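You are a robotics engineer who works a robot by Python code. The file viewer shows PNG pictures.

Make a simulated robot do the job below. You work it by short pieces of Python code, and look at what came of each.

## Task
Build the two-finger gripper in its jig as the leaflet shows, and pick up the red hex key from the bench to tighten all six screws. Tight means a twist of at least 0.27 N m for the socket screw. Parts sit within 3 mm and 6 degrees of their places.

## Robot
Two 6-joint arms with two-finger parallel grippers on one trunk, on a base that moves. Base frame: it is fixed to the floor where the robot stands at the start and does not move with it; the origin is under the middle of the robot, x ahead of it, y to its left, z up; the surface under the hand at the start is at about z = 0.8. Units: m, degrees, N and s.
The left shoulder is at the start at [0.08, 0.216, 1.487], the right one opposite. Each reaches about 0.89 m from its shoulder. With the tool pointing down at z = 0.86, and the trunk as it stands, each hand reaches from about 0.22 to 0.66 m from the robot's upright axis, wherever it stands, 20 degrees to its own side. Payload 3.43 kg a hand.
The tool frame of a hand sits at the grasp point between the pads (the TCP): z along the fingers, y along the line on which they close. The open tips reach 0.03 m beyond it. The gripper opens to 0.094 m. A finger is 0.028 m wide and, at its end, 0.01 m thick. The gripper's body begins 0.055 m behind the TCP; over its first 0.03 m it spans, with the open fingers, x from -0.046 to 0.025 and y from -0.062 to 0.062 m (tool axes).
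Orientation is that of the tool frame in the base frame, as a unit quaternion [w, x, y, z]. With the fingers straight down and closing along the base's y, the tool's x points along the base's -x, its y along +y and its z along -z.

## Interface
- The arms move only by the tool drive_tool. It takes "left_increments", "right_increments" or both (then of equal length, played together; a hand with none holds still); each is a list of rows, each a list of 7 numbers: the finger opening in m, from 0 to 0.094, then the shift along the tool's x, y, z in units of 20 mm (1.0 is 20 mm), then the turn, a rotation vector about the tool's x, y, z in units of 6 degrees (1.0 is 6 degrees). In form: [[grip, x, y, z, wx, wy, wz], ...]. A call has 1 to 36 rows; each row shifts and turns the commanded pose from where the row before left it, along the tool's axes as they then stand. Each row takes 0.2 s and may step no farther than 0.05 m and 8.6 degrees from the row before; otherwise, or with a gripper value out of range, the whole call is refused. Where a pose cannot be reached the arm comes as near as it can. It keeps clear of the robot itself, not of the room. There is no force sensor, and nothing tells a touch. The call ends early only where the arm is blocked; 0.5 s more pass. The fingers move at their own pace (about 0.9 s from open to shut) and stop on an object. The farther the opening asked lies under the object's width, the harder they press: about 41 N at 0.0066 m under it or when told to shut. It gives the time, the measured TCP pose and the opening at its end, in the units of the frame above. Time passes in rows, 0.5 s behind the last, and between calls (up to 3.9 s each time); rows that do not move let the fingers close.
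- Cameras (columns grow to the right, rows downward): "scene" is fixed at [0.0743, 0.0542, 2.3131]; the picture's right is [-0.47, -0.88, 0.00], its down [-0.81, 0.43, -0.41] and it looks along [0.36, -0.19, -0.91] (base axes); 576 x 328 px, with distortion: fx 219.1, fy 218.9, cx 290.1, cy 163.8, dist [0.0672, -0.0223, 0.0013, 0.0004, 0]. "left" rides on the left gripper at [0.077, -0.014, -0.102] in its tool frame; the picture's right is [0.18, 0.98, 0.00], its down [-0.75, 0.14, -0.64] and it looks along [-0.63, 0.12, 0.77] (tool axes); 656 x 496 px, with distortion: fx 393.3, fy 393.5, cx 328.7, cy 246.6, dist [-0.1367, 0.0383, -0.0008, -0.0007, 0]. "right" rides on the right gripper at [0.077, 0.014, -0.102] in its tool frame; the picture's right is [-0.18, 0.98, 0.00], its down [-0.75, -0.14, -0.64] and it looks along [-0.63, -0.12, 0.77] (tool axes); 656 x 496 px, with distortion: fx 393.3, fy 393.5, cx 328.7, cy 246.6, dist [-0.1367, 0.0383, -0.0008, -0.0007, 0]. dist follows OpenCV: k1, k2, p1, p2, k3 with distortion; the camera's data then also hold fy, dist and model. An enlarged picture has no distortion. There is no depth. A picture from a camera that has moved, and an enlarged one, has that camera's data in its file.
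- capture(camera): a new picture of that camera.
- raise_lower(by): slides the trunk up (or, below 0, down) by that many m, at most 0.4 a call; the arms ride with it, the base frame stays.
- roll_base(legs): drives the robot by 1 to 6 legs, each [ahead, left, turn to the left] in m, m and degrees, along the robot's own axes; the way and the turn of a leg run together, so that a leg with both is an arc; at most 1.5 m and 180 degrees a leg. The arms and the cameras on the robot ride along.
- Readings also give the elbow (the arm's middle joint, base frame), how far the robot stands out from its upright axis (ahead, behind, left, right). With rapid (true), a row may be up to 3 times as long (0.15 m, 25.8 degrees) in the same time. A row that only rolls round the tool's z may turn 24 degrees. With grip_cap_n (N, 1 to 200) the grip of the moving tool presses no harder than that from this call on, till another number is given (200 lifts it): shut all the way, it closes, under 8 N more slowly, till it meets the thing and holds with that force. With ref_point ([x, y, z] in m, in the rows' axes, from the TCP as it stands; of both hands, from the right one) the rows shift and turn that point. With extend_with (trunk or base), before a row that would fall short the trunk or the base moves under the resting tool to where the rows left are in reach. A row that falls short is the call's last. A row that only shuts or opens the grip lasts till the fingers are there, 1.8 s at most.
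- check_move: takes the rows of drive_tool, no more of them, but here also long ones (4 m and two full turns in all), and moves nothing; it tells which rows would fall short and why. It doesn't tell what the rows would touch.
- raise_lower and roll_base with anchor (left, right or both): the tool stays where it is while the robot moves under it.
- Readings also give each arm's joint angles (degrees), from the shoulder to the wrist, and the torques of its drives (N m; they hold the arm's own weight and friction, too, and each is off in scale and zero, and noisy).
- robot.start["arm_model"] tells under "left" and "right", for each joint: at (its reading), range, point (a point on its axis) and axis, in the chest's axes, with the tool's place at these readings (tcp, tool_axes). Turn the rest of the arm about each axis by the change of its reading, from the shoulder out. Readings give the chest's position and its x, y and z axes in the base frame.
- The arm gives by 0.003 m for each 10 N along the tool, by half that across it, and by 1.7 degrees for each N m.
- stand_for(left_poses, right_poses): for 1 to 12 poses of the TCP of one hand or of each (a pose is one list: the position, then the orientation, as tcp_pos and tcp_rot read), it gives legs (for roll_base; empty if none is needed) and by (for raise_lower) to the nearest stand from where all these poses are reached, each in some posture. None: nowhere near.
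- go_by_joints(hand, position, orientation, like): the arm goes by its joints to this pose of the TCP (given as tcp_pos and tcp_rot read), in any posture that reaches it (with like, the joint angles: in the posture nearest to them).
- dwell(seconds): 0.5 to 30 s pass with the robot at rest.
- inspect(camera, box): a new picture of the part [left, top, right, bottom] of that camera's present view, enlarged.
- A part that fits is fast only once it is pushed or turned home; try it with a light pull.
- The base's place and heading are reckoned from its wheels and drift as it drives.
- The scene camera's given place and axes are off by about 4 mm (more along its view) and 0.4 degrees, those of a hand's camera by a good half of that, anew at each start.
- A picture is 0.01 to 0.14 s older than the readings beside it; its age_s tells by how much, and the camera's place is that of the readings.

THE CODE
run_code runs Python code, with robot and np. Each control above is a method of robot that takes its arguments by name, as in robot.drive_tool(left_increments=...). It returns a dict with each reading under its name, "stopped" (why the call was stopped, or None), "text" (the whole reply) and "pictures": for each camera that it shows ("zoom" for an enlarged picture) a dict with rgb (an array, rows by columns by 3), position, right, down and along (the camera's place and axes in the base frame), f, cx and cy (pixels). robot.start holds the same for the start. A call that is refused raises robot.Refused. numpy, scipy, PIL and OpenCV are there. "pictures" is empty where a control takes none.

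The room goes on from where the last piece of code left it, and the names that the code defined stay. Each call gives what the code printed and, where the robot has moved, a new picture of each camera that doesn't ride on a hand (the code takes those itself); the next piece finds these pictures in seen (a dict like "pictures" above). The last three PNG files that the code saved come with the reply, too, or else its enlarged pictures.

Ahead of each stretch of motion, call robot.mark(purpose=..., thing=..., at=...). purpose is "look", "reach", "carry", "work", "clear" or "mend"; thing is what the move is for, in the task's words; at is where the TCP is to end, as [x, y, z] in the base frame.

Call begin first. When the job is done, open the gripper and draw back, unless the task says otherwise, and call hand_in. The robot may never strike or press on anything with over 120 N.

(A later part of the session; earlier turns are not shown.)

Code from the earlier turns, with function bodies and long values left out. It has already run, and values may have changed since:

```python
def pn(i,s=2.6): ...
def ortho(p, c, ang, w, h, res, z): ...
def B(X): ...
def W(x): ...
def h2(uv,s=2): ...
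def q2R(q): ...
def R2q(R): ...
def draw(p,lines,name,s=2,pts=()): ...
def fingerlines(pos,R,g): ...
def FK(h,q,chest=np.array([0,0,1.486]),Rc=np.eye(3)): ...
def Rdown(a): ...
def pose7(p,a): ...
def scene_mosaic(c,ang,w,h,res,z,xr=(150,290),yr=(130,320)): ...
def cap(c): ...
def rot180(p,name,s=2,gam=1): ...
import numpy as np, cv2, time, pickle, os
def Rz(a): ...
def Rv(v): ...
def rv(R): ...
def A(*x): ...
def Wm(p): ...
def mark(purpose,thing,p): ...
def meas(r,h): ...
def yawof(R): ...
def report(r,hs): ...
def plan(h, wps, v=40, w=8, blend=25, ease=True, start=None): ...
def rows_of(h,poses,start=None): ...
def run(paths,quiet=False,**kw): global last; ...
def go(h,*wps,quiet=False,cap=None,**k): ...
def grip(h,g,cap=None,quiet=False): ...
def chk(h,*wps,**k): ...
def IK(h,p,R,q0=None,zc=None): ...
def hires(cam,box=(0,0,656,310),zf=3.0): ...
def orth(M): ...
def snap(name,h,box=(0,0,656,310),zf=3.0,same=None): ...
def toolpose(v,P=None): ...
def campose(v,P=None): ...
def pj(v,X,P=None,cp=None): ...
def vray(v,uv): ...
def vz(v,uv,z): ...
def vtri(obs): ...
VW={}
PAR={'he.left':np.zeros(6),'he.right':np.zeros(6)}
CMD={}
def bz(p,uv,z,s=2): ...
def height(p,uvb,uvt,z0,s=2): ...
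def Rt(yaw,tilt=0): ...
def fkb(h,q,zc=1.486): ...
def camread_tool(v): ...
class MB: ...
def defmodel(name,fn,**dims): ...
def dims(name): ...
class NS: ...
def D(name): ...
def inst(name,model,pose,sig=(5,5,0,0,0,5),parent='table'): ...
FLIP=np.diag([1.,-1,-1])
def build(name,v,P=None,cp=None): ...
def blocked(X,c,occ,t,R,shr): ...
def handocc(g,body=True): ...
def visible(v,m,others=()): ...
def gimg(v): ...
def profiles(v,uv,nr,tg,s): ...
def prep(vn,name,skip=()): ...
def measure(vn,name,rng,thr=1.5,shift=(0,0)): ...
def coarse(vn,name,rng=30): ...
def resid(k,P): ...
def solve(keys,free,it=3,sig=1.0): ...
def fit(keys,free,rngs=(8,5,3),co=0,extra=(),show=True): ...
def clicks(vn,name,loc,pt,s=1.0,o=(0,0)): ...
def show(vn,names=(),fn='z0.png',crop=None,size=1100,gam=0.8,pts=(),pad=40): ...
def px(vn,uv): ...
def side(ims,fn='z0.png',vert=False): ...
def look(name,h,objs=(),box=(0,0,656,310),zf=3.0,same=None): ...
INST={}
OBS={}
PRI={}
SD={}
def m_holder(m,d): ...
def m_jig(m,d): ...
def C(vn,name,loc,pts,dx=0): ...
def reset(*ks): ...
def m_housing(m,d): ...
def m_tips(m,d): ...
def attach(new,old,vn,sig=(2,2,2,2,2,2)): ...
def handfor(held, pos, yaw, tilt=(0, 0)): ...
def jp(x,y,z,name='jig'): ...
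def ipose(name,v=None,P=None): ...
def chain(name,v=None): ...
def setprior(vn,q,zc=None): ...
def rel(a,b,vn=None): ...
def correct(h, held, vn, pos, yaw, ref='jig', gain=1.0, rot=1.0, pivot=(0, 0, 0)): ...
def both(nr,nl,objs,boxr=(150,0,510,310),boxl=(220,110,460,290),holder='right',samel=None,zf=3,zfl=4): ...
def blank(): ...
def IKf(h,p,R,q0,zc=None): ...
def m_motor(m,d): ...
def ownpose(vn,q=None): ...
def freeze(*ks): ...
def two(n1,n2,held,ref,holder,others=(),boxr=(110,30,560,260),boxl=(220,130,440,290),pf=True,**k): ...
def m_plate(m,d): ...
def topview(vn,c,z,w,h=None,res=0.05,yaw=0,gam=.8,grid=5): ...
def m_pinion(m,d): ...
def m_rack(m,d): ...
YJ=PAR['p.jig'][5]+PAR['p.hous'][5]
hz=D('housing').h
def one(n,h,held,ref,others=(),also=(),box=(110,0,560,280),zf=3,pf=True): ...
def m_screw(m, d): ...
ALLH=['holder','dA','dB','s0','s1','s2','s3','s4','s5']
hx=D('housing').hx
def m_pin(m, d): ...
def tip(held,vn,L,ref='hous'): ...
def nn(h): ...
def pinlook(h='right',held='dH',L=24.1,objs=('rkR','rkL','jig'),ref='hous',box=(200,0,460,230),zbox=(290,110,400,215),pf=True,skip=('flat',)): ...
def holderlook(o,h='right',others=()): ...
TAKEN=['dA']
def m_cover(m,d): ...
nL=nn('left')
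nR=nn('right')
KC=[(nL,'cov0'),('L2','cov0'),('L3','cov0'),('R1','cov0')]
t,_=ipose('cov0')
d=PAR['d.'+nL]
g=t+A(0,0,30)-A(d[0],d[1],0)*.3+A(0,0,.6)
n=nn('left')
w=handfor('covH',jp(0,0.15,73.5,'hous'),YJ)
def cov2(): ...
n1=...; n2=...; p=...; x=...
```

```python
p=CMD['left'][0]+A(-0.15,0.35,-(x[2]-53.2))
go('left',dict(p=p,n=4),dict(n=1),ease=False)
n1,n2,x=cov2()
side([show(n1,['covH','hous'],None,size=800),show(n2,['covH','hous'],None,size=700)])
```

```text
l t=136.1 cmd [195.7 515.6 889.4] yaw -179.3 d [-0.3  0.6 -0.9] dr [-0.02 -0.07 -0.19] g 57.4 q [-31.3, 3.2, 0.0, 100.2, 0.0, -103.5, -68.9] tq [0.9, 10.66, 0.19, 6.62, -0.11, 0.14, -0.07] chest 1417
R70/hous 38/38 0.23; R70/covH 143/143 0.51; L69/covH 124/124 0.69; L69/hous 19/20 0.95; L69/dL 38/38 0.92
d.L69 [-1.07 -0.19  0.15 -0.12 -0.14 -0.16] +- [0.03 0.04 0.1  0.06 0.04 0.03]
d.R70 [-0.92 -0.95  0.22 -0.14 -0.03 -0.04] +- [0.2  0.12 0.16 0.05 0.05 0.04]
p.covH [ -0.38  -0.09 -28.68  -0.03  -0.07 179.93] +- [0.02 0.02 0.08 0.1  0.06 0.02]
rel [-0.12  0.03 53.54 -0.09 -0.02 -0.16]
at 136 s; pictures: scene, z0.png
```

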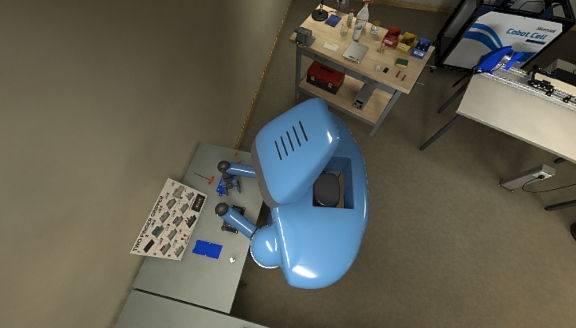

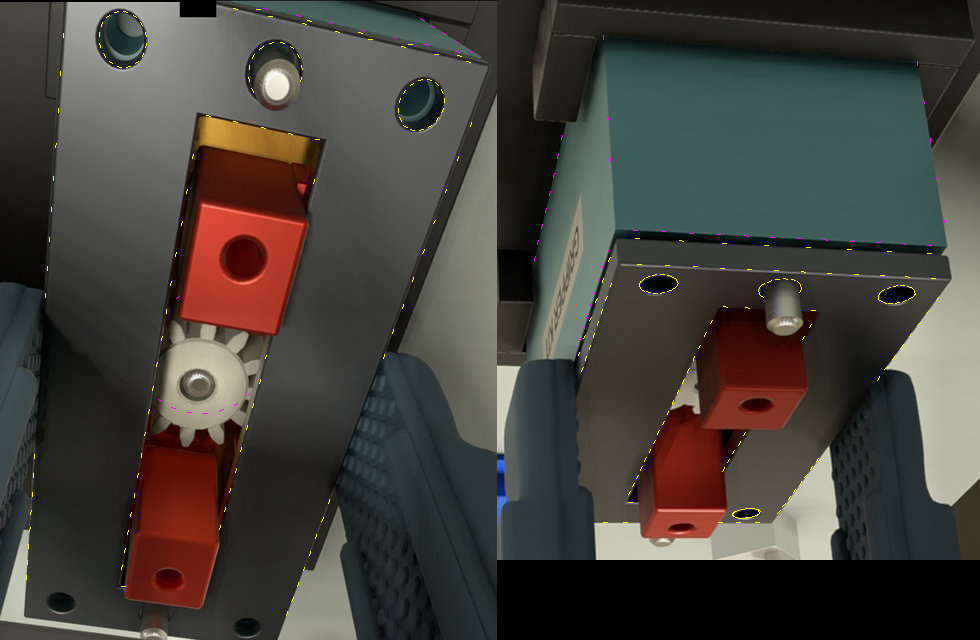

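```python
go('left',dict(p=CMD['left'][0]+A(0,0,-1.0),n=1),ease=False,quiet=True)
mark('clear','cover',CMD['left'][0]+A(0,0,30))
grip('left',66,quiet=True)
inst('cov','cover',(0,0,hz,0,0,-.1),(.3,.3,.3,.1,.1,.3),'hous')
wl=dict(p=A(25,440,925),R=Rt(-155,26),g=80)
t,_=ipose('s4');g=t+A(0.5,0.4,30.3)
mark('reach','screw',g)
run({'left':plan('left',[dict(p=CMD['left'][0]+A(0,0,26),g=72,v=16),dict(p=A(100,475,930),R=Rt(-168,10)),wl]),'right':plan('right',[dict(p=g+A(-10,-15,40),R=Rt(0.6,3),g=24),dict(p=g+A(0,0,12),R=Rt(0.6),g=19,v=18),dict(p=g,v=6),dict(n=1)])})
n=holderlook('s4')
n2=nn('left');look(n2,'left',['hous','jig','cov','rkL','rkR','dR','dL'],box=(220,110,440,290),zf=4.5);VW[n2]['skip']={'jig':('wall',)}
fit([(n2,'jig'),(n2,'hous')],['d.'+n2],rngs=(8,4),show=False);fit([(n2,'jig'),(n2,'hous'),(n2,'cov')],['d.'+n2,'p.hous','p.cov'],rngs=(6,4,3))
side([show(n,['holder','s4','s2','s5','s3'],None,size=700),show(n2,['hous','cov'],None,size=900)])
```

```text
l t=139.6 cmd [ 25. 440. 925.] yaw -155.0 d [0.8 2.2 0.7] dr [ 0.02 -0.18 -0.04] g 80.5 q [16.3, -13.4, 0.0, 119.7, 27.2, -105.6, -84.5] tq [-0.12, 5.24, 0.14, 7.24, 0.31, -0.04, 0.02] chest 1417
r t=139.6 cmd [427.4 649.6 850.9] yaw 0.6 d [-1.3  1.9  0.4] dr [-0.11 -0.04 -0.06] g 18.9 q [2.3, 8.4, 0.0, 86.9, 0.1, -95.3, -82.1] tq [-0.48, 13.86, -1.11, 4.44, 0.08, 0.0, -0.03] chest 1417
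R71 rel [  0.6   -1.09 -29.62  -0.24   0.52   0.1 ] d [-1.12  0.69 -0.68 -0.01 -0.02 -0.15]
L72/jig 129/129 0.19; L72/hous 58/59 0.13; L72/cov 152/152 0.65
d.L72 [-0.83  0.23 -0.53 -0.05 -0.21 -0.07] +- [0.1  0.12 0.14 0.03 0.03 0.03]
p.hous [-0.02 -0.42  7.1  -0.02 -0.01 -0.02] +- [0.1  0.05 0.01 0.01 0.01 0.06]
p.cov [-0.16 -0.11 52.19  0.03 -0.02 -0.05] +- [0.21 0.11 0.11 0.06 0.05 0.08]
at 140 s; pictures: scene, z0.png
```

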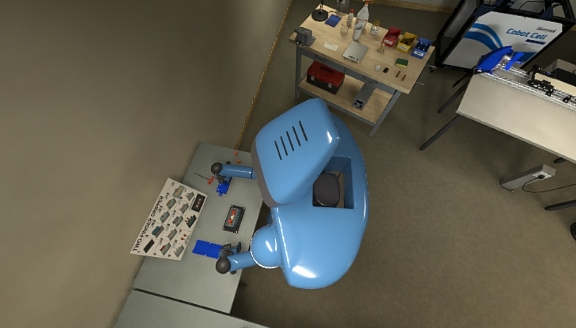

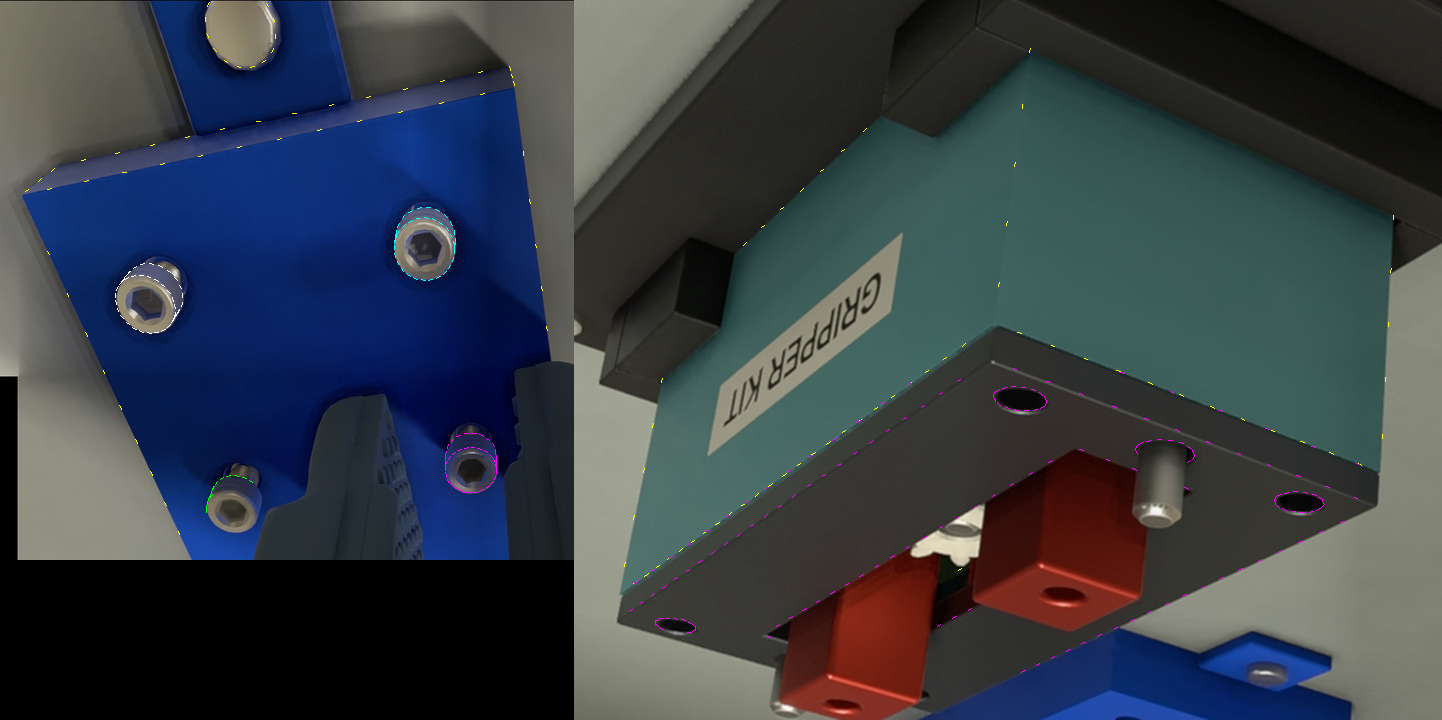

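```python
freeze('p.cov');freeze('p.hous')
def pickscrew(s,n,h='right',xoff=0.0):
    x=rel(s,'tips',n);H=CMD[h][1]@FLIP
    if abs(x[1])>.45 or abs(x[0]-xoff)>.8: go(h,dict(p=CMD[h][0]+H@A((x[0]-xoff)*.7,x[1]*.75,0),g=13,n=1),ease=False,quiet=True)
    grip(h,0)
    n=holderlook(s,h);TAKEN.append(s)
    attach('sH',s,n,sig=(.15,.1,.2,.7,.7,0));PAR['p.sH'][[1,3,4,5]]=0;PRI['p.sH'][0][[1,3,4,5]]=0
pickscrew('s4',n)
ct=D('cover').t;hy=D('housing').hy
tg=jp(-hx,-hy,ct+3+15,'cov');Rw=Rt(YJ+30);w=dict(p=tg-Rw@FLIP@PAR['p.sH'][:3]+A(0.7,0.6,0),R=Rw);print(w['p'])
mark('carry','screw',w['p'])
go('right',dict(p=CMD['right'][0]+A(0,0,16),v=9),dict(p=CMD['right'][0]+A(-14,-10,70)),dict(p=w['p']+A(12,6,22),R=Rw),dict(p=w['p']+A(0,0,8),v=14),dict(**w,v=4),dict(n=3),blend=15)
OB=['cov','hous','sH','rkR','rkL','dL','dR']
n=nn('right');look(n,'right',OB,box=(200,0,460,230),zf=3.5);look(n+'z','right',OB,box=(290,120,400,225),zf=6,same=n)
n2=nn('left');look(n2,'left',OB,box=(260,150,440,290),zf=6);VW[n2]['holder']=n;del VW[n2]['og']
fit([(n,'cov'),(n2,'cov'),(n2,'hous')],['d.'+n,'d.'+n2],rngs=(10,5,3))
side([show(n+'z',['cov','sH'],None,size=750),show(n2,['sH'],None,size=750,pad=120)])
```

```text
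r t=141.4 cmd [427.8 648.8 850.9] yaw 0.6 d [-0.3 -0.2  0.4] dr [-0.11 -0.04 -0.06] g 7.4 q [2.3, 8.3, 0.0, 87.0, 0.1, -95.4, -82.1] tq [-1.09, 14.17, -0.89, 4.6, 0.03, -0.09, -0.02] chest 1417
R73 rel [  0.36  -0.17 -30.11  -0.11   0.45   0.07] d [-1.26  0.65 -0.19 -0.14  0.06 -0.13]
[142.3527 494.2446 912.4125]
r t=145.3 cmd [142.4 494.2 912.4] yaw 30.6 d [0.8 1.6 1.3] dr [-0.03 -0.16 -0.15] g 7.3 q [-43.5, 11.7, 0.0, 93.5, -0.1, -105.3, -66.3] tq [-0.15, 14.86, -0.64, 4.69, 0.14, -0.14, 0.01] chest 1417
R74/cov 86/86 0.46; L75/cov 107/120 0.67; L75/hous 46/56 0.60
d.R74 [-0.6  -0.51 -0.47  0.03 -0.11 -0.13] +- [0.09 0.05 0.11 0.06 0.06 0.04]
d.L75 [-0.61  0.44 -0.53 -0.05 -0.08 -0.1 ] +- [0.15 0.12 0.12 0.03 0.04 0.04]
at 145 s; pictures: scene, z0.png
```

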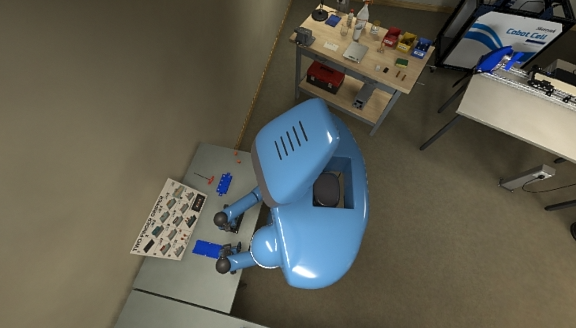

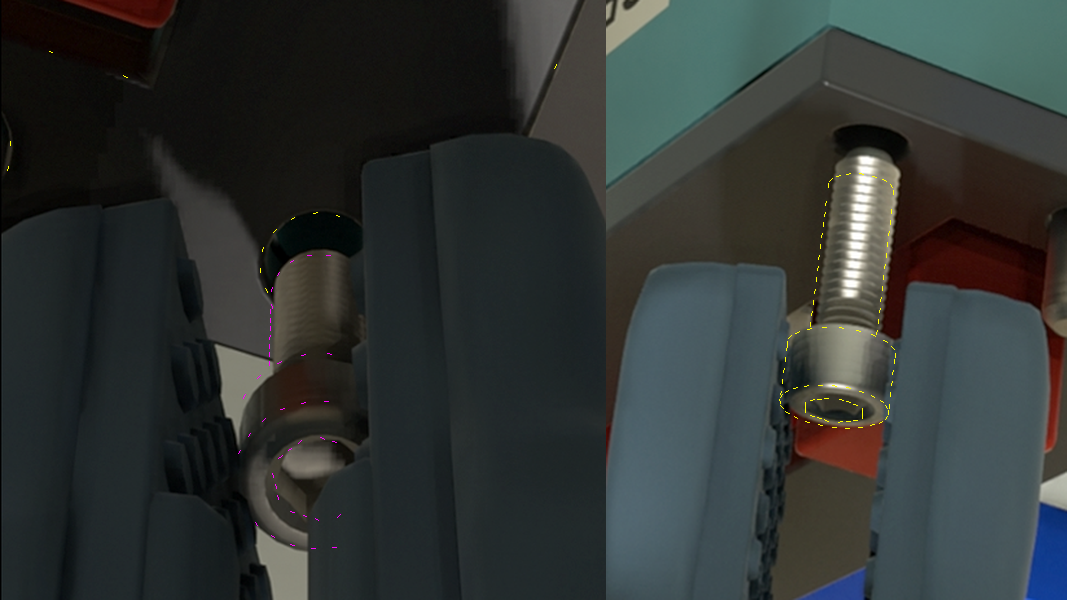

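```python
def m_screw(m,d):
    m.cur='top';m.circ(0,0,d.hh-d.c,d.R,24);m.cur='head';m.sil(0,0,d.R,0,d.hh-d.c,5);m.cur='under';m.circ(0,0,0.1,d.R,20);m.ocyl(0,0,d.R,0,d.hh-d.c)
    m.cur='shank';m.sil(0,0,d.r,-d.L+1,0,16);m.cur='tip';m.circ(0,0,-d.L+d.tc,d.r,16);m.circ(0,0,-d.L,d.r-d.tc,16);m.ocyl(0,0,d.r,-d.L+d.tc,0);m.ocyl(0,0,d.r-d.tc,-d.L,0)
    m.cur='hex'
    for k in range(6): m.line(Rz(60*k)@A(d.hx,0,d.hh),Rz(60*k+60)@A(d.hx,0,d.hh),3,.25)
defmodel('screw',m_screw,R=(4.15,.1),hh=(5.05,.1),c=(.3,.1),r=(2.48,.05),L=(16,1),hx=(2.5,.01),tc=(.9,.3))
for k in [k for k in OBS if INST.get(k[1].split('#')[0],('',))[0]=='screw']: del OBS[k]
for q in(n,n+'z',n2): VW[q]['skip']={'sH':('hex',)}
PRI['p.sH']=(PAR['p.sH'].copy(),A(.3,.2,.3,1.5,1.5,0))
fit([(n+'z','sH'),(n2,'sH'),(n,'cov'),(n+'z','cov'),(n2,'cov'),(n2,'hous')],['p.sH','m.screw','d.'+n,'d.'+n2],rngs=(9,5,3))
Ls=D('screw').L;x=tip('sH',n,Ls,'cov');print(x,rel('sH','cov',n))
side([show(n+'z',['cov','sH'],None,size=750),show(n2,['sH','cov'],None,size=900)])
```

```text
R74z/sH 29/32 0.69; L75/sH 93/93 0.48; R74/cov 85/85 0.69; R74z/cov 11/11 1.15; L75/cov 106/118 0.96; L75/hous 47/57 0.54
p.sH [  0.29  -0.07 -29.87   0.09   0.26   0.  ] +- [0.06 0.03 0.11 0.14 0.15 0.  ]
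m.screw {'R': 4.04, 'hh': 5.14, 'c': 0.21, 'r': 2.45, 'L': 15.0, 'hx': 2.5, 'tc': 0.27} +- [0.02 0.08 0.08 0.02 0.15 0.01 0.15]
d.R74 [-0.94 -0.41 -0.91 -0.06 -0.14 -0.25] +- [0.07 0.05 0.1  0.05 0.06 0.03]
d.L75 [-0.34  0.17 -0.63  0.01 -0.06 -0.02] +- [0.15 0.12 0.12 0.03 0.04 0.04]
[-53.8395 -21.0199   7.1096] [-53.8016 -20.9776  22.1064  -0.1615   0.1449  29.8055]
at 145 s; pictures: z0.png
```

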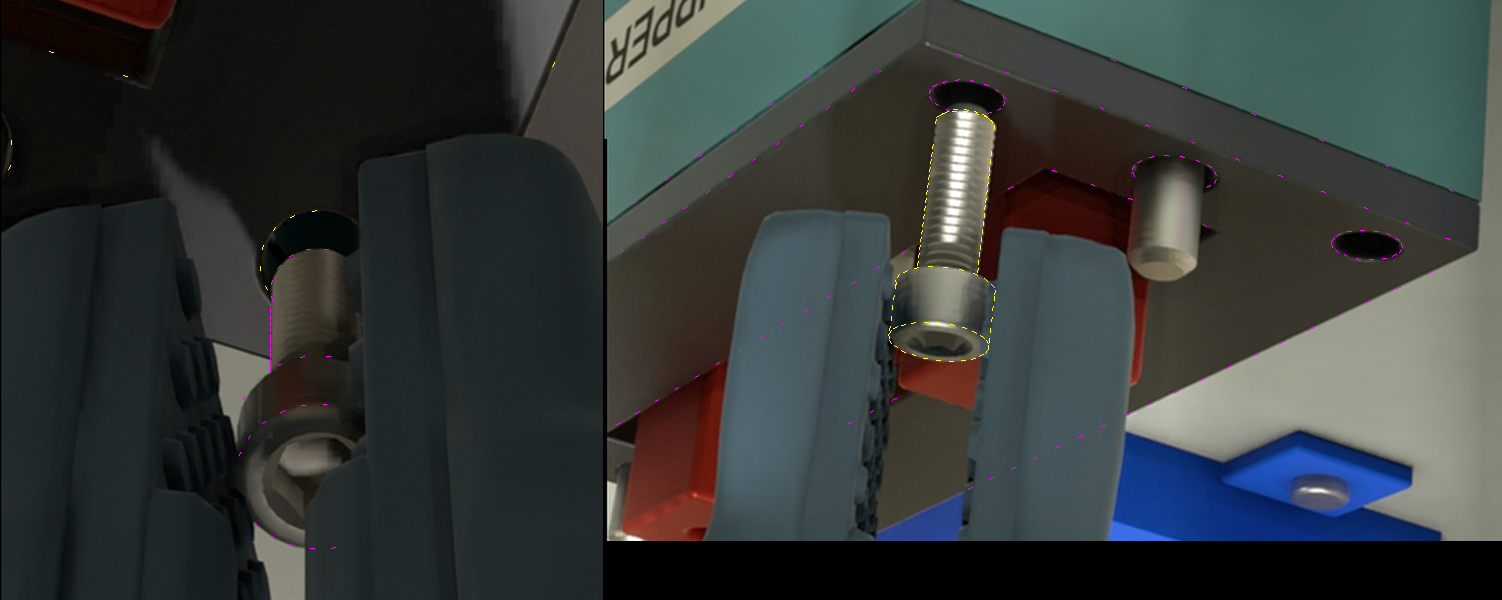

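```python
PAR['m.screw'][[0,1,2,3,4,6]]=[4.08,5.1,.25,2.46,16.0,1.2];Ls=16.0;freeze('m.screw');PRI['p.sH']=(PAR['p.sH'].copy(),A(.2,.1,.3,.7,.7,0))
def screwlook(h='right',obs=True,pf=True,OB=OB,ref='cov',boxo=(260,150,440,290),quiet=False):
    n=nn(h);look(n,h,OB,box=(200,0,460,230),zf=3.5);look(n+'z',h,OB,box=(290,120,400,225),zf=6,same=n);KK=[(n,ref),(n+'z',ref)];fr=['d.'+n];KS=[(n+'z','sH')];n2=None
    if obs:
        oh='left' if h=='right' else 'right';n2=nn(oh);look(n2,oh,OB,box=boxo,zf=5);VW[n2]['holder']=n;VW[n2]['og']=VW[n]['g']+4;KK+=[(n2,ref),(n2,'hous')];fr+=['d.'+n2];KS+=[(n2,'sH')]
    for q in(n,n+'z',n2):
        if q: VW[q]['skip']={'sH':('hex','tip')}
    fit(KK,fr,rngs=(10,5,3),show=False)
    if pf: fit(KK+KS,fr+['p.sH'],rngs=(7,4,3),show=False)
    x=tip('sH',n,Ls,ref);print(n,'tip',np.round(x,2),'d',np.round(PAR['d.'+n],2),'held',np.round(PAR['p.sH'],2));return n,n2,x
p=CMD['right'][0]+A(0.25,0.05,0)
mark('work','screw',p-A(0,0,12))
go('right',dict(p=p,n=1),dict(p=p-A(0,0,8),v=2),ease=False,blend=5)
n,n2,x=screwlook()
side([show(n+'z',['cov','sH'],None,size=600),show(n2,['sH','cov'],None,size=700)])
```

```text
r t=146.6 cmd [142.6 494.3 904.4] yaw 30.6 d [-0.3  0.8  0.1] dr [-0.03 -0.16 -0.15] g 7.3 q [-43.5, 11.5, 0.0, 92.4, -0.1, -104.0, -66.3] tq [-0.72, 13.77, -1.12, 4.48, -0.01, -0.04, 0.03] chest 1417
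R76 tip [-53.74 -21.31  -0.85] d [-0.86 -1.01 -0.2   0.   -0.09 -0.21] held [  0.35  -0.13 -29.55   1.34   0.68   0.  ]
at 147 s; pictures: scene, z0.png
```

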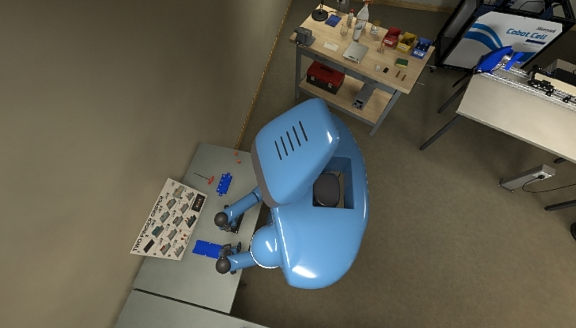

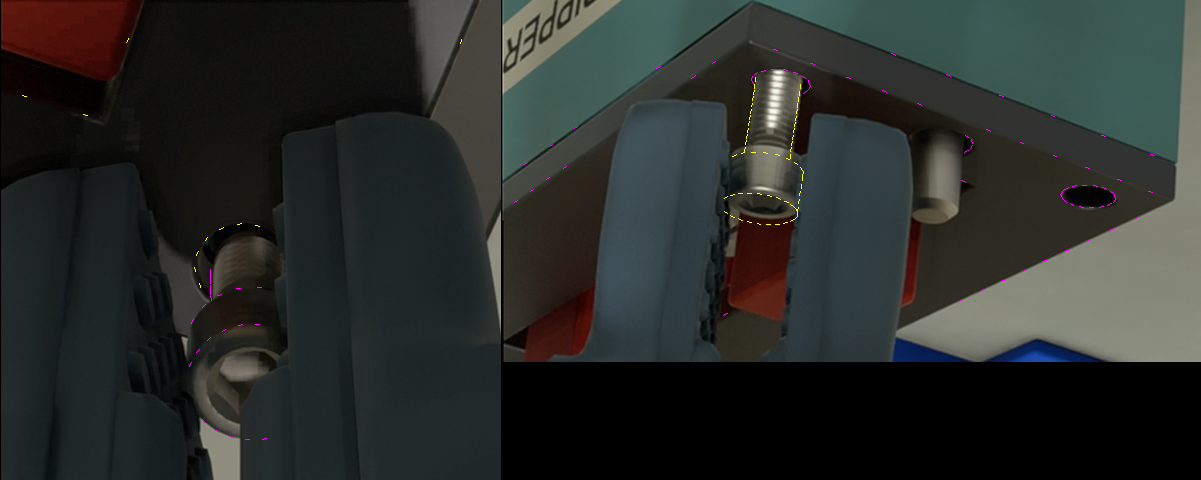

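```python
def obslook(h,objs,holder=None,box=(220,110,440,290),zbox=None,zf=4):
    n=nn(h);objs=['hous','jig']+[o for o in objs if o not in('hous','jig')];look(n,h,objs,box=box,zf=zf);VW[n]['skip']={'jig':('wall',),'hous':('top','pocket','floor','bore','pin1','pin-1','hole11','hole1-1','hole-11','hole-1-1'),'sH':('hex','tip')}
    if holder: VW[n]['holder']=holder;VW[n]['og']=VW[holder]['g']+4
    fit([(n,'jig'),(n,'hous')],['d.'+n],rngs=(8,4,3),show=False)
    if zbox:
        look(n+'z',h,objs,box=zbox,zf=6,same=n)
        for k in('skip','holder','og'):
            if k in VW[n]: VW[n+'z'][k]=VW[n][k]
    return n
go('right',dict(p=CMD['right'][0]+A(0.2,0.3,-3),n=3),ease=False)
n,_,x=screwlook(obs=False,pf=False)
n2=obslook('left',OB,n,zbox=(290,185,400,268))
inst('sX','screw',(-hx,-hy,x[2]+16,0,0,0),(1,1,2,2,2,0),'cov');VW[n2+'z']['objs']=['sX','cov','dL'];VW[n2+'z']['skip']['sX']=('hex','tip')
fit([(n2+'z','sX')],['p.sX'],rngs=(14,7,3))
side([show(n+'z',['cov','sH'],None,size=600),show(n2+'z',['sX','cov'],None,size=700)])
```

```text
r t=147.4 cmd [142.8 494.6 901.4] yaw 30.6 d [-1.8  0.7  0.9] dr [-0.03 -0.16 -0.27] g 7.3 q [-43.4, 11.6, 0.0, 91.9, -0.1, -103.5, -66.3] tq [-0.81, 14.66, -1.28, 4.94, -0.02, -0.12, 0.06] chest 1417
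R78 tip [-53.91 -20.09  -2.93] d [-1.2  -0.14  0.73  0.06 -0.05 -0.23] held [  0.35  -0.13 -29.55   1.34   0.68   0.  ]
L79z/sX 50/53 1.03
p.sX [-54.29 -20.85  12.45   2.67   4.98   0.  ] +- [0.76 0.39 0.38 0.39 0.49 0.  ]
at 147 s; pictures: scene, z0.png
```

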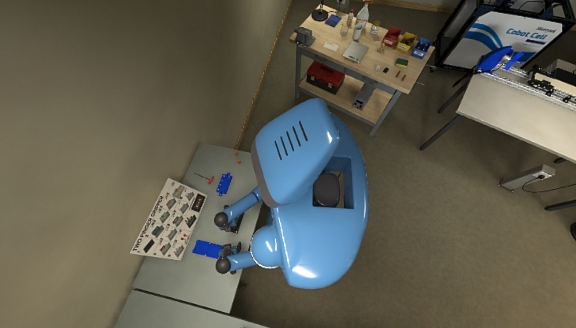

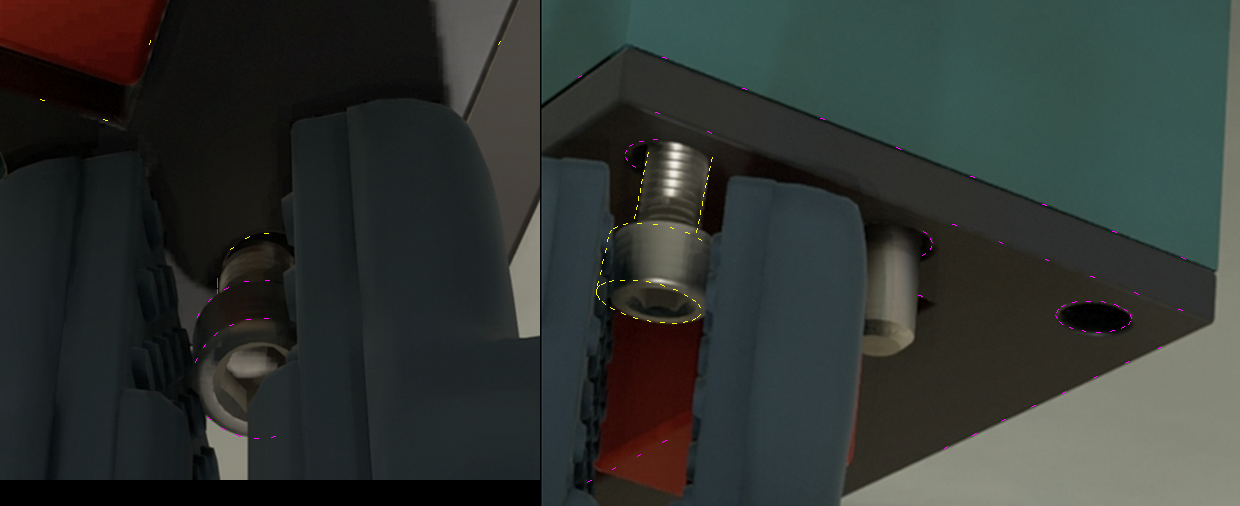

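```python
PAR['p.sH'][:]=[0.3,-0.07,-29.9,0.1,0.3,0]
def sx(n,h='left',pos=None,zbox=(290,175,400,258),z0=None,name='sX'):
    n2=obslook(h,['cov','dL','dR','rkL','rkR'],n,zbox=zbox)
    pos=pos or (-hx,-hy);inst(name,'screw',(*pos,z0,0,0,0),(.4,.4,2,1,1,0),'cov');VW[n2+'z']['objs']=[name,'cov','dL','dR'];VW[n2+'z']['skip'][name]=('hex','tip')
    fit([(n2+'z',name)],['p.'+name],rngs=(10,5,3),co=14,show=False);print('screw',np.round(PAR['p.'+name],2));return n2
go('right',dict(p=CMD['right'][0]+A(0,-0.2,-4),n=3),ease=False)
n,_,x=screwlook(obs=False,pf=False)
n2=sx(n,z0=x[2]+16)
side([show(n+'z',['cov','sH'],None,size=600),show(n2+'z',['sX','cov'],None,size=700)])
```

```text
r t=148.2 cmd [142.8 494.4 897.4] yaw 30.6 d [-1.9  0.9  0.8] dr [-0.03 -0.16 -0.15] g 7.3 q [-43.5, 11.4, 0.0, 91.4, -0.1, -102.9, -66.3] tq [-1.78, 14.1, -1.43, 3.91, 0.17, -0.04, 0.0] chest 1417
R80 tip [-53.52 -21.12  -7.56] d [-1.04 -0.72  0.45  0.04 -0.11 -0.06] held [  0.3   -0.07 -29.9    0.1    0.3    0.  ]
screw [-53.8  -21.05   8.32   0.42   0.08   0.  ]
at 148 s; pictures: scene, z0.png
```

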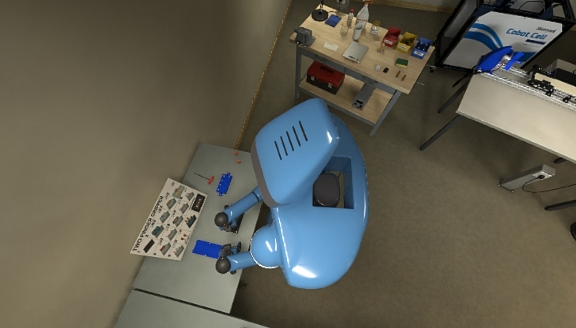

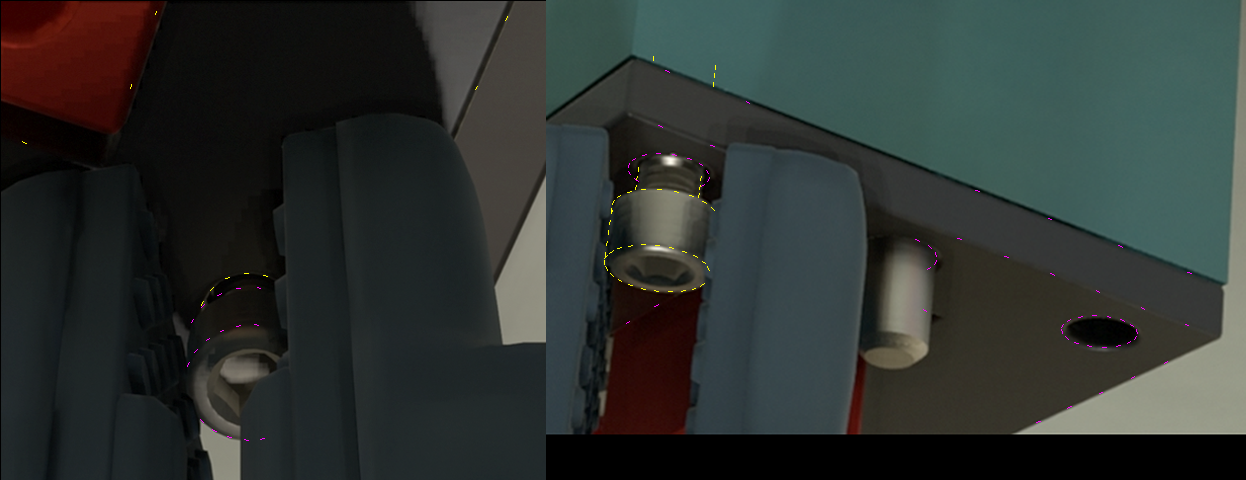

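```python
go('right',dict(p=CMD['right'][0]+A(0,0,-3.2),n=3),ease=False)
n,_,x=screwlook(obs=False,pf=False)
n2=sx(n,z0=x[2]+16)
side([show(n+'z',['cov','sH'],None,size=600),show(n2+'z',['sX','cov'],None,size=700)])
```

```text
r t=149.0 cmd [142.8 494.4 894.2] yaw 30.6 d [-1.9  0.9  4. ] dr [ 0.07 -0.09 -0.15] g 7.3 q [-43.4, 11.5, 0.0, 91.2, -0.1, -102.7, -66.3] tq [-1.3, 11.91, -0.82, 1.19, 0.25, 0.43, 0.08] chest 1417
R82 tip [-54.41 -20.37  -9.38] d [-1.87 -0.01  1.83  0.09 -0.01 -0.07] held [  0.3   -0.07 -29.9    0.1    0.3    0.  ]
screw [-53.75 -20.92   8.21   0.84   0.34   0.  ]
at 149 s; pictures: scene, z0.png
```

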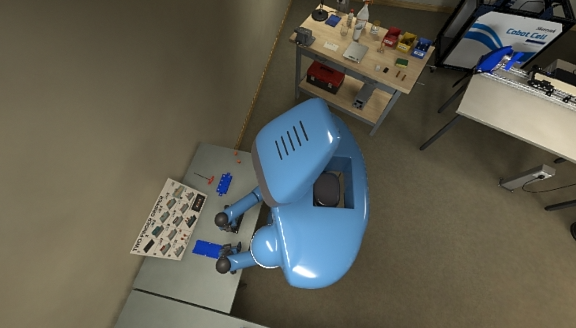

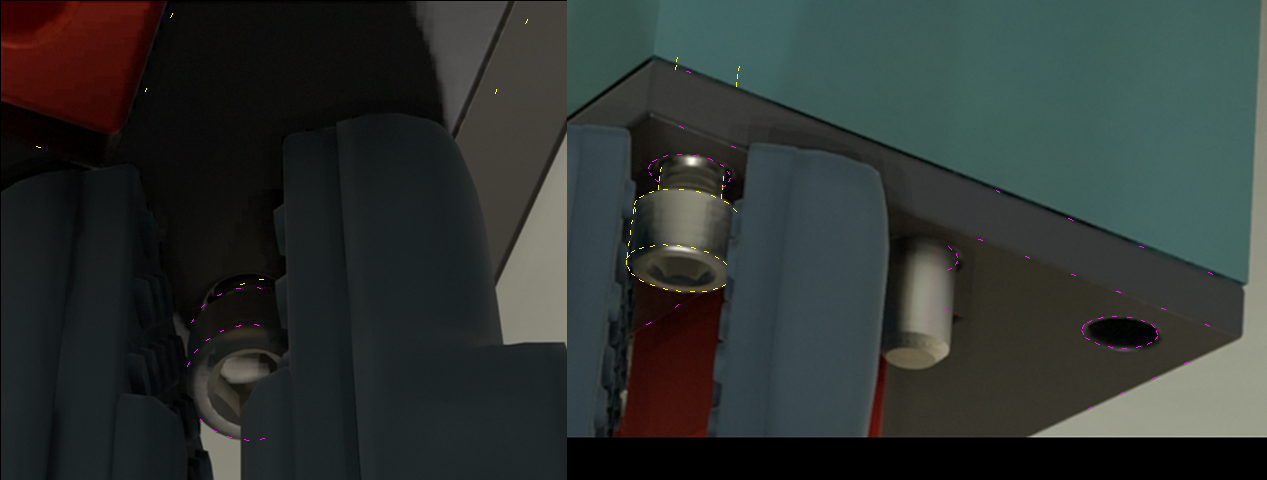

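```python
go('right',dict(p=CMD['right'][0]+A(0,0,3.0),n=1),ease=False,quiet=True)
mark('clear','screw',CMD['right'][0]+A(0,0,25))
grip('right',10.6,quiet=True)
inst('sFL','screw',(-hx+.1,-hy,8.25,0,0,0),(.3,.3,.5,1,1,0),'cov')
def goscrew(s,xoff=0.0,yaw=0.6,lift=24):
    t,_=ipose(s);g=t+A(0.9,0.1,30.3)-Rz(yaw)@A(xoff,0,0)
    mark('reach','screw',g)
    go('right',dict(p=CMD['right'][0]+A(0,0,lift),v=10),dict(p=CMD['right'][0]+A(18,8,lift+12),g=14),dict(p=g+A(-12,-8,45),R=Rt(yaw),g=19),dict(p=g+A(0,0,12),v=18),dict(p=g,v=6),dict(n=2),blend=15)
    return holderlook(s)
nh=goscrew('s0',3.0)
for h in('right','left'):
    for q in [k for k in VW if k[0]==h[0].upper() and k[1:].isdigit() and int(k[1:])>=37 and 'd.'+k in PAR and 'q' in VW[k]]:
        print(q,np.round(VW[q]['cmd'][0]),np.round(PAR['d.'+q]-PRI['d.'+q][0],2))
n2=obslook('left',['cov','dL','dR','rkL','rkR','sFL'],zf=5)
show(n2,['hous','cov','rkL','rkR','dL','sFL'],size=1000)
```

```text
r t=153.8 cmd [354.2 688.4 851.3] yaw 0.6 d [0.8 1.6 0.7] dr [0.17 0.19 0.15] g 18.6 q [-5.9, 17.3, 0.0, 74.9, 0.2, -92.0, -74.1] tq [-0.29, 16.67, -0.88, 4.47, 0.1, -0.15, -0.03] chest 1416
R84 rel [  2.33  -0.63 -30.54  -0.42   0.    -0.17] d [-0.11  0.46  0.26  0.14  0.25  0.12]
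R37 [224. 516. 908.] [ 0.12  0.1  -0.23  0.03  0.   -0.02]
R38 [225. 516. 903.] [ 0.27 -0.17 -0.36 -0.   -0.01 -0.  ]
R39 [225. 516. 892.] [ 0.6  -0.32 -0.19  0.   -0.02  0.02]
R40 [365. 649. 888.] [ 0.25 -0.09 -0.1   0.   -0.01  0.02]
R41 [365. 649. 852.] [ 0.49  0.79  0.31  0.08 -0.09 -0.02]
R42 [365. 649. 850.] [ 0.48  0.8   0.58  0.04 -0.03 -0.03]
R43 [257. 516. 910.] [ 0.66 -0.43 -0.26 -0.02 -0.01  0.03]
R45 [256. 517. 907.] [ 0.12 -0.25  0.09 -0.01  0.02  0.03]
R46 [256. 518. 900.] [ 0.29 -0.17  0.02  0.01  0.01 -0.06]
R47 [256. 518. 893.] [ 0.31 -0.56  0.61  0.02  0.02 -0.09]
R48 [256. 518. 883.] [-0.02  0.07  0.21 -0.01 -0.    0.02]
R49 [256. 518. 899.] [ 0.   -0.92 -0.64  0.    0.   -0.1 ]
R50 [256. 518. 905.] [ 0.09 -0.99 -0.67  0.   -0.01 -0.12]
R51 [256. 518. 887.] [ 0.28 -0.93  1.4   0.03  0.03 -0.18]
R52 [256. 518. 895.] [ 0.43 -0.29 -0.47 -0.    0.01 -0.02]
R53 [384. 649. 851.] [-0.19 -0.16 -0.16 -0.07  0.07  0.06]
R54 [384. 649. 851.] [-0.24  0.09 -0.1  -0.01  0.05  0.07]
R55 [133. 515. 908.] [-0.77 -0.4  -0.2  -0.01  0.01  0.  ]
R56 [134. 516. 907.] [-1.01  0.03 -0.    0.03  0.01  0.07]
R57 [134. 516. 891.] [-0.63 -0.86  0.72 -0.01 -0.01 -0.  ]
R60 [350. 555. 925.] [-0.21  0.11 -0.01  0.02 -0.05 -0.01]
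R64 [350. 555. 925.] [-0.03  0.05 -0.07 -0.01 -0.04 -0.04]
R66 [350. 555. 925.] [-0.09  0.07 -0.09 -0.03 -0.05 -0.08]
R68 [350. 555. 925.] [-0.13  0.11 -0.08 -0.03 -0.05 -0.06]
R70 [350. 555. 925.] [-0.35 -0.1  -0.15 -0.01 -0.09 -0.07]
R71 [427. 650. 851.] [-0.74  0.61 -0.44 -0.01 -0.11 -0.09]
R73 [428. 649. 851.] [-0.64  0.7   0.18 -0.05 -0.02 -0.07]
R74 [142. 494. 912.] [-0.71 -0.26 -0.1  -0.09 -0.02 -0.12]
R76 [143. 494. 904.] [-0.57 -0.71  0.25 -0.03  0.02 -0.09]
R78 [143. 495. 901.] [-0.26 -0.71  0.35 -0.02 -0.01 -0.01]
R80 [143. 494. 897.] [-0.51 -0.39  0.29  0.    0.    0.06]
R82 [143. 494. 894.] [-0.99 -0.71 -0.74  0.    0.03  0.14]
R84 [354. 688. 851.] [-0.09  0.78  0.12  0.    0.02  0.  ]
L37 [ 30. 440. 925.] [-0.34 -0.61 -0.28 -0.08 -0.03  0.04]
L43 [ 30. 440. 925.] [-0.33 -0.37 -0.31 -0.05 -0.03  0.01]
L58 [ 30. 440. 925.] [-0.23 -0.65  0.28  0.01 -0.02 -0.03]
L59 [-21. 654. 895.] [-0.47  1.19 -0.13  0.06  0.04  0.01]
L61 [-21. 654. 842.] [-0.53  1.1  -0.37  0.03  0.07  0.02]
L62 [-21. 653. 842.] [ 0.29  1.08 -1.82  0.02  0.06  0.02]
L63 [195. 515. 910.] [-0.15  0.16  0.58  0.    0.02  0.08]
L65 [196. 516. 903.] [-0.4  -0.28  0.2   0.01  0.05  0.12]
L67 [196. 515. 897.] [-0.1  -0.33  0.35  0.01  0.13  0.01]
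L69 [196. 516. 889.] [-0.5   0.23  0.46 -0.02 -0.11  0.02]
L72 [ 25. 440. 925.] [-0.06 -0.21 -0.3  -0.04 -0.05  0.03]
L75 [ 25. 440. 925.] [ 0.26 -0.24 -0.28  0.08  0.03  0.06]
L77 [ 25. 440. 925.] [-0.08 -0.29 -0.16  0.03 -0.04  0.05]
L79 [ 25. 440. 925.] [-0.25 -0.08  0.03 -0.03 -0.02  0.05]
L81 [ 25. 440. 925.] [-0.12 -0.08 -0.08  0.02 -0.02 -0.02]
L83 [ 25. 440. 925.] [ 0.28 -0.51  0.07  0.02 -0.03  0.02]
at 154 s; pictures: scene, z0.png
```

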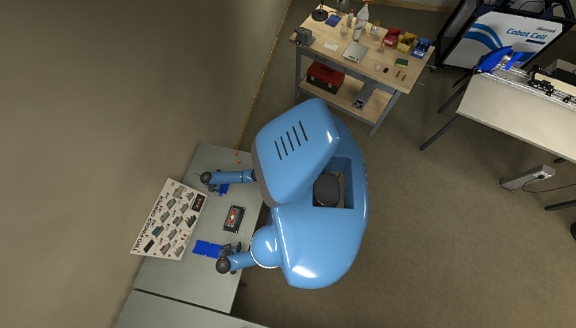

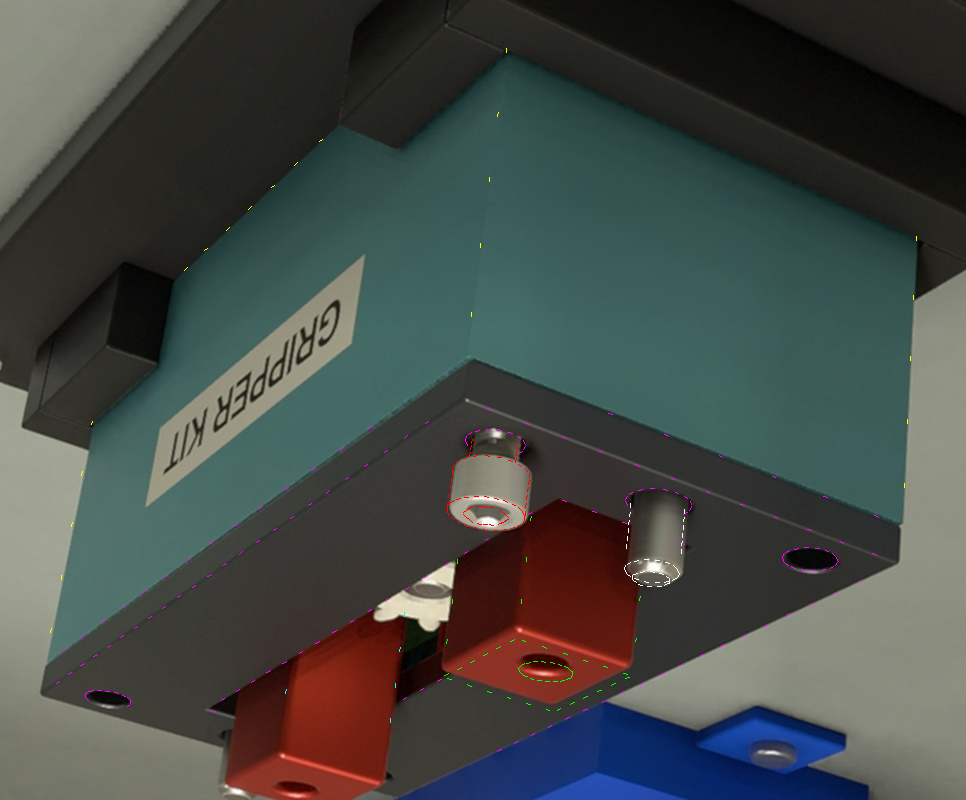

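```python
for h in('left','right'): PRI['he.'+h]=(PAR['he.'+h].copy(),A(.5,.5,.6,.1,.1,.08))
PRI['p.holder']=(PAR['p.holder'].copy(),A(1,1,0,0,0,.2));PRI['p.table']=(PAR['p.table'].copy(),A(0,0,.5,.05,.05,0));PRI['p.jig']=(PAR['p.jig'].copy(),A(.5,.5,0,0,0,.1))
hv=['R40','R41','R42','R53','R54','R71','R73','R84'];jv=['R43','R45','R46','R49','R52','R55','R56','R60','R64','R66','L58','L72','L79','L81','L83',n2]
KB=[k for k in OBS if '#' not in k[1] and ((k[0] in hv and k[1] in('holder','dA','dB')) or (k[0] in jv and k[1] in('hous','jig')))]+[('R3','tips'),('R4','tips'),('L3','tips')]
for q in hv:
    for s in ALLH[3:]:
        if s in VW[q]['objs']: measure(q,s,3);KB.append((q,s))
FB=['he.left','he.right','p.holder','p.table','p.jig']+['d.'+q for q in hv+jv]+['p.'+s for s in ALLH[1:]]
solve(KB,FB,3)
for f in FB[:5]: print(f,np.round(PAR[f],2),np.round(SD[f],2))
print(np.round([PAR['d.'+q][:3]-PRI['d.'+q][0][:3] for q in hv+jv],1).tolist())
for k in FB[:5]: freeze(k)
PAR['p.rkL'][:]=[-30.3,0.6,40.6,0,0,180];PRI['p.rkL']=(PAR['p.rkL'].copy(),A(1,.6,.2,.2,.2,.7));PAR['p.rkR'][:]=[29.9,-.4,40.6,0,0,0];PRI['p.rkR']=(PAR['p.rkR'].copy(),A(1,.6,.2,.2,.2,.7))
PRI['p.cov']=(PAR['p.cov'].copy(),A(.2,.2,.1,.02,.02,.1))
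VW['R70']['objs']=['covH','hous','jig','rkL','rkR','dL','dR']
KV=[(n2,o) for o in('hous','jig','cov','rkL','rkR','dL','dR','sFL')]+[(q,o) for q in('R74','R76','R80') for o in('cov','rkL','dL')]+[('R70',o) for o in('rkL','rkR','dR')]
VW[n2]['skip']['sFL']=('hex','tip')
fit(KV,['p.rkL','p.rkR','p.dL','p.dR','p.cov','p.sFL','d.R74','d.R76','d.R80','d.'+n2],rngs=(8,5,3))
side([show('R74',['cov','rkL','dL'],None,size=800,gam=.5),show(n2,['cov','rkL','rkR','dL','sFL'],None,size=800)])
```

```text
he.left [-5.54  0.39  2.45  0.18 -0.29 -0.05] [0.08 0.11 0.08 0.04 0.03 0.03]
he.right [-1.48 -0.74 -2.27 -0.02 -0.27  0.36] [0.08 0.1  0.07 0.03 0.03 0.03]
p.holder [409.14 668.52   0.     0.     0.     0.56] [0.14 0.14 0.   0.   0.   0.04]
p.table [  0.     0.   800.21   0.03   0.05   0.  ] [0.   0.   0.22 0.02 0.02 0.  ]
p.jig [195.21 516.28   0.     0.     0.     0.65] [0.11 0.11 0.   0.   0.   0.03]
[[0.3, -0.7, 0.7], [0.5, 0.6, 0.2], [0.5, 0.4, 0.5], [-0.1, -0.6, -0.3], [-0.2, -0.3, -0.2], [-0.6, 0.1, -0.2], [-0.5, 0.2, 0.0], [0.1, 0.4, -0.0], [0.9, -0.4, -0.2], [0.4, -0.2, 0.2], [0.5, -0.1, 0.1], [0.2, -0.8, -0.5], [0.6, -0.2, -0.4], [-0.4, -0.3, -0.1], [-0.7, 0.1, 0.1], [-0.1, 0.5, 0.0], [0.2, 0.5, 0.0], [0.1, 0.5, -0.1], [-0.5, -0.4, 0.5], [-0.3, 0.1, -0.2], [-0.4, 0.2, 0.0], [-0.3, 0.2, -0.1], [0.1, -0.2, 0.1], [-0.2, 0.3, -0.2]]
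L85/hous 22/22 0.46; L85/jig 127/127 0.33; L85/cov 129/129 0.69; L85/rkL 47/51 1.07; L85/rkR 5/5 0.84; L85/dL 39/40 1.04; L85/sFL 51/51 0.31; R74/cov 86/86 0.52; R74/rkL 57/60 1.03; R74/dL 28/31 1.09; R76/cov 84/84 0.73; R76/rkL 58/60 1.19; R76/dL 20/22 1.49; R80/cov 78/78 1.04; R80/rkL 55/60 1.10; R80/dL 22/22 1.30; R70/rkL 39/41 0.54; R70/rkR 50/50 0.68; R70/dR 38/38 0.44
p.rkL [-29.57   0.07  40.13  -0.11  -0.75 181.3 ] +- [0.07 0.07 0.04 0.11 0.06 0.13]
p.rkR [30.48 -0.29 40.4   0.    0.03 -0.05] +- [0.34 0.15 0.16 0.17 0.17 0.34]
p.dL [-53.59  -0.18  66.03   2.38   1.11   0.  ] +- [0.07 0.05 0.05 0.31 0.59 0.  ]
p.dR [53.75 -0.44 66.17 -0.4   0.12  0.  ] +- [0.19 0.08 0.11 0.63 0.81 0.  ]
p.cov [-0.09  0.02 51.98  0.02 -0.02 -0.05] +- [0.07 0.04 0.04 0.02 0.02 0.03]
p.sFL [-53.58 -21.04   8.24   0.36  -0.29   0.  ] +- [0.25 0.14 0.14 0.49 0.55 0.  ]
d.R74 [-0.81 -0.26 -0.47  0.03 -0.1  -0.24] +- [0.09 0.06 0.1  0.05 0.05 0.04]
d.R76 [-1.06 -0.85 -0.27  0.04 -0.08 -0.27] +- [0.08 0.06 0.1  0.05 0.05 0.04]
d.R80 [-1.01 -0.58  0.44  0.1  -0.03 -0.1 ] +- [0.08 0.05 0.1  0.05 0.05 0.04]
d.L85 [-0.72  0.6  -0.65 -0.03 -0.1  -0.08] +- [0.08 0.1  0.12 0.03 0.03 0.02]
at 154 s; pictures: z0.png
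```

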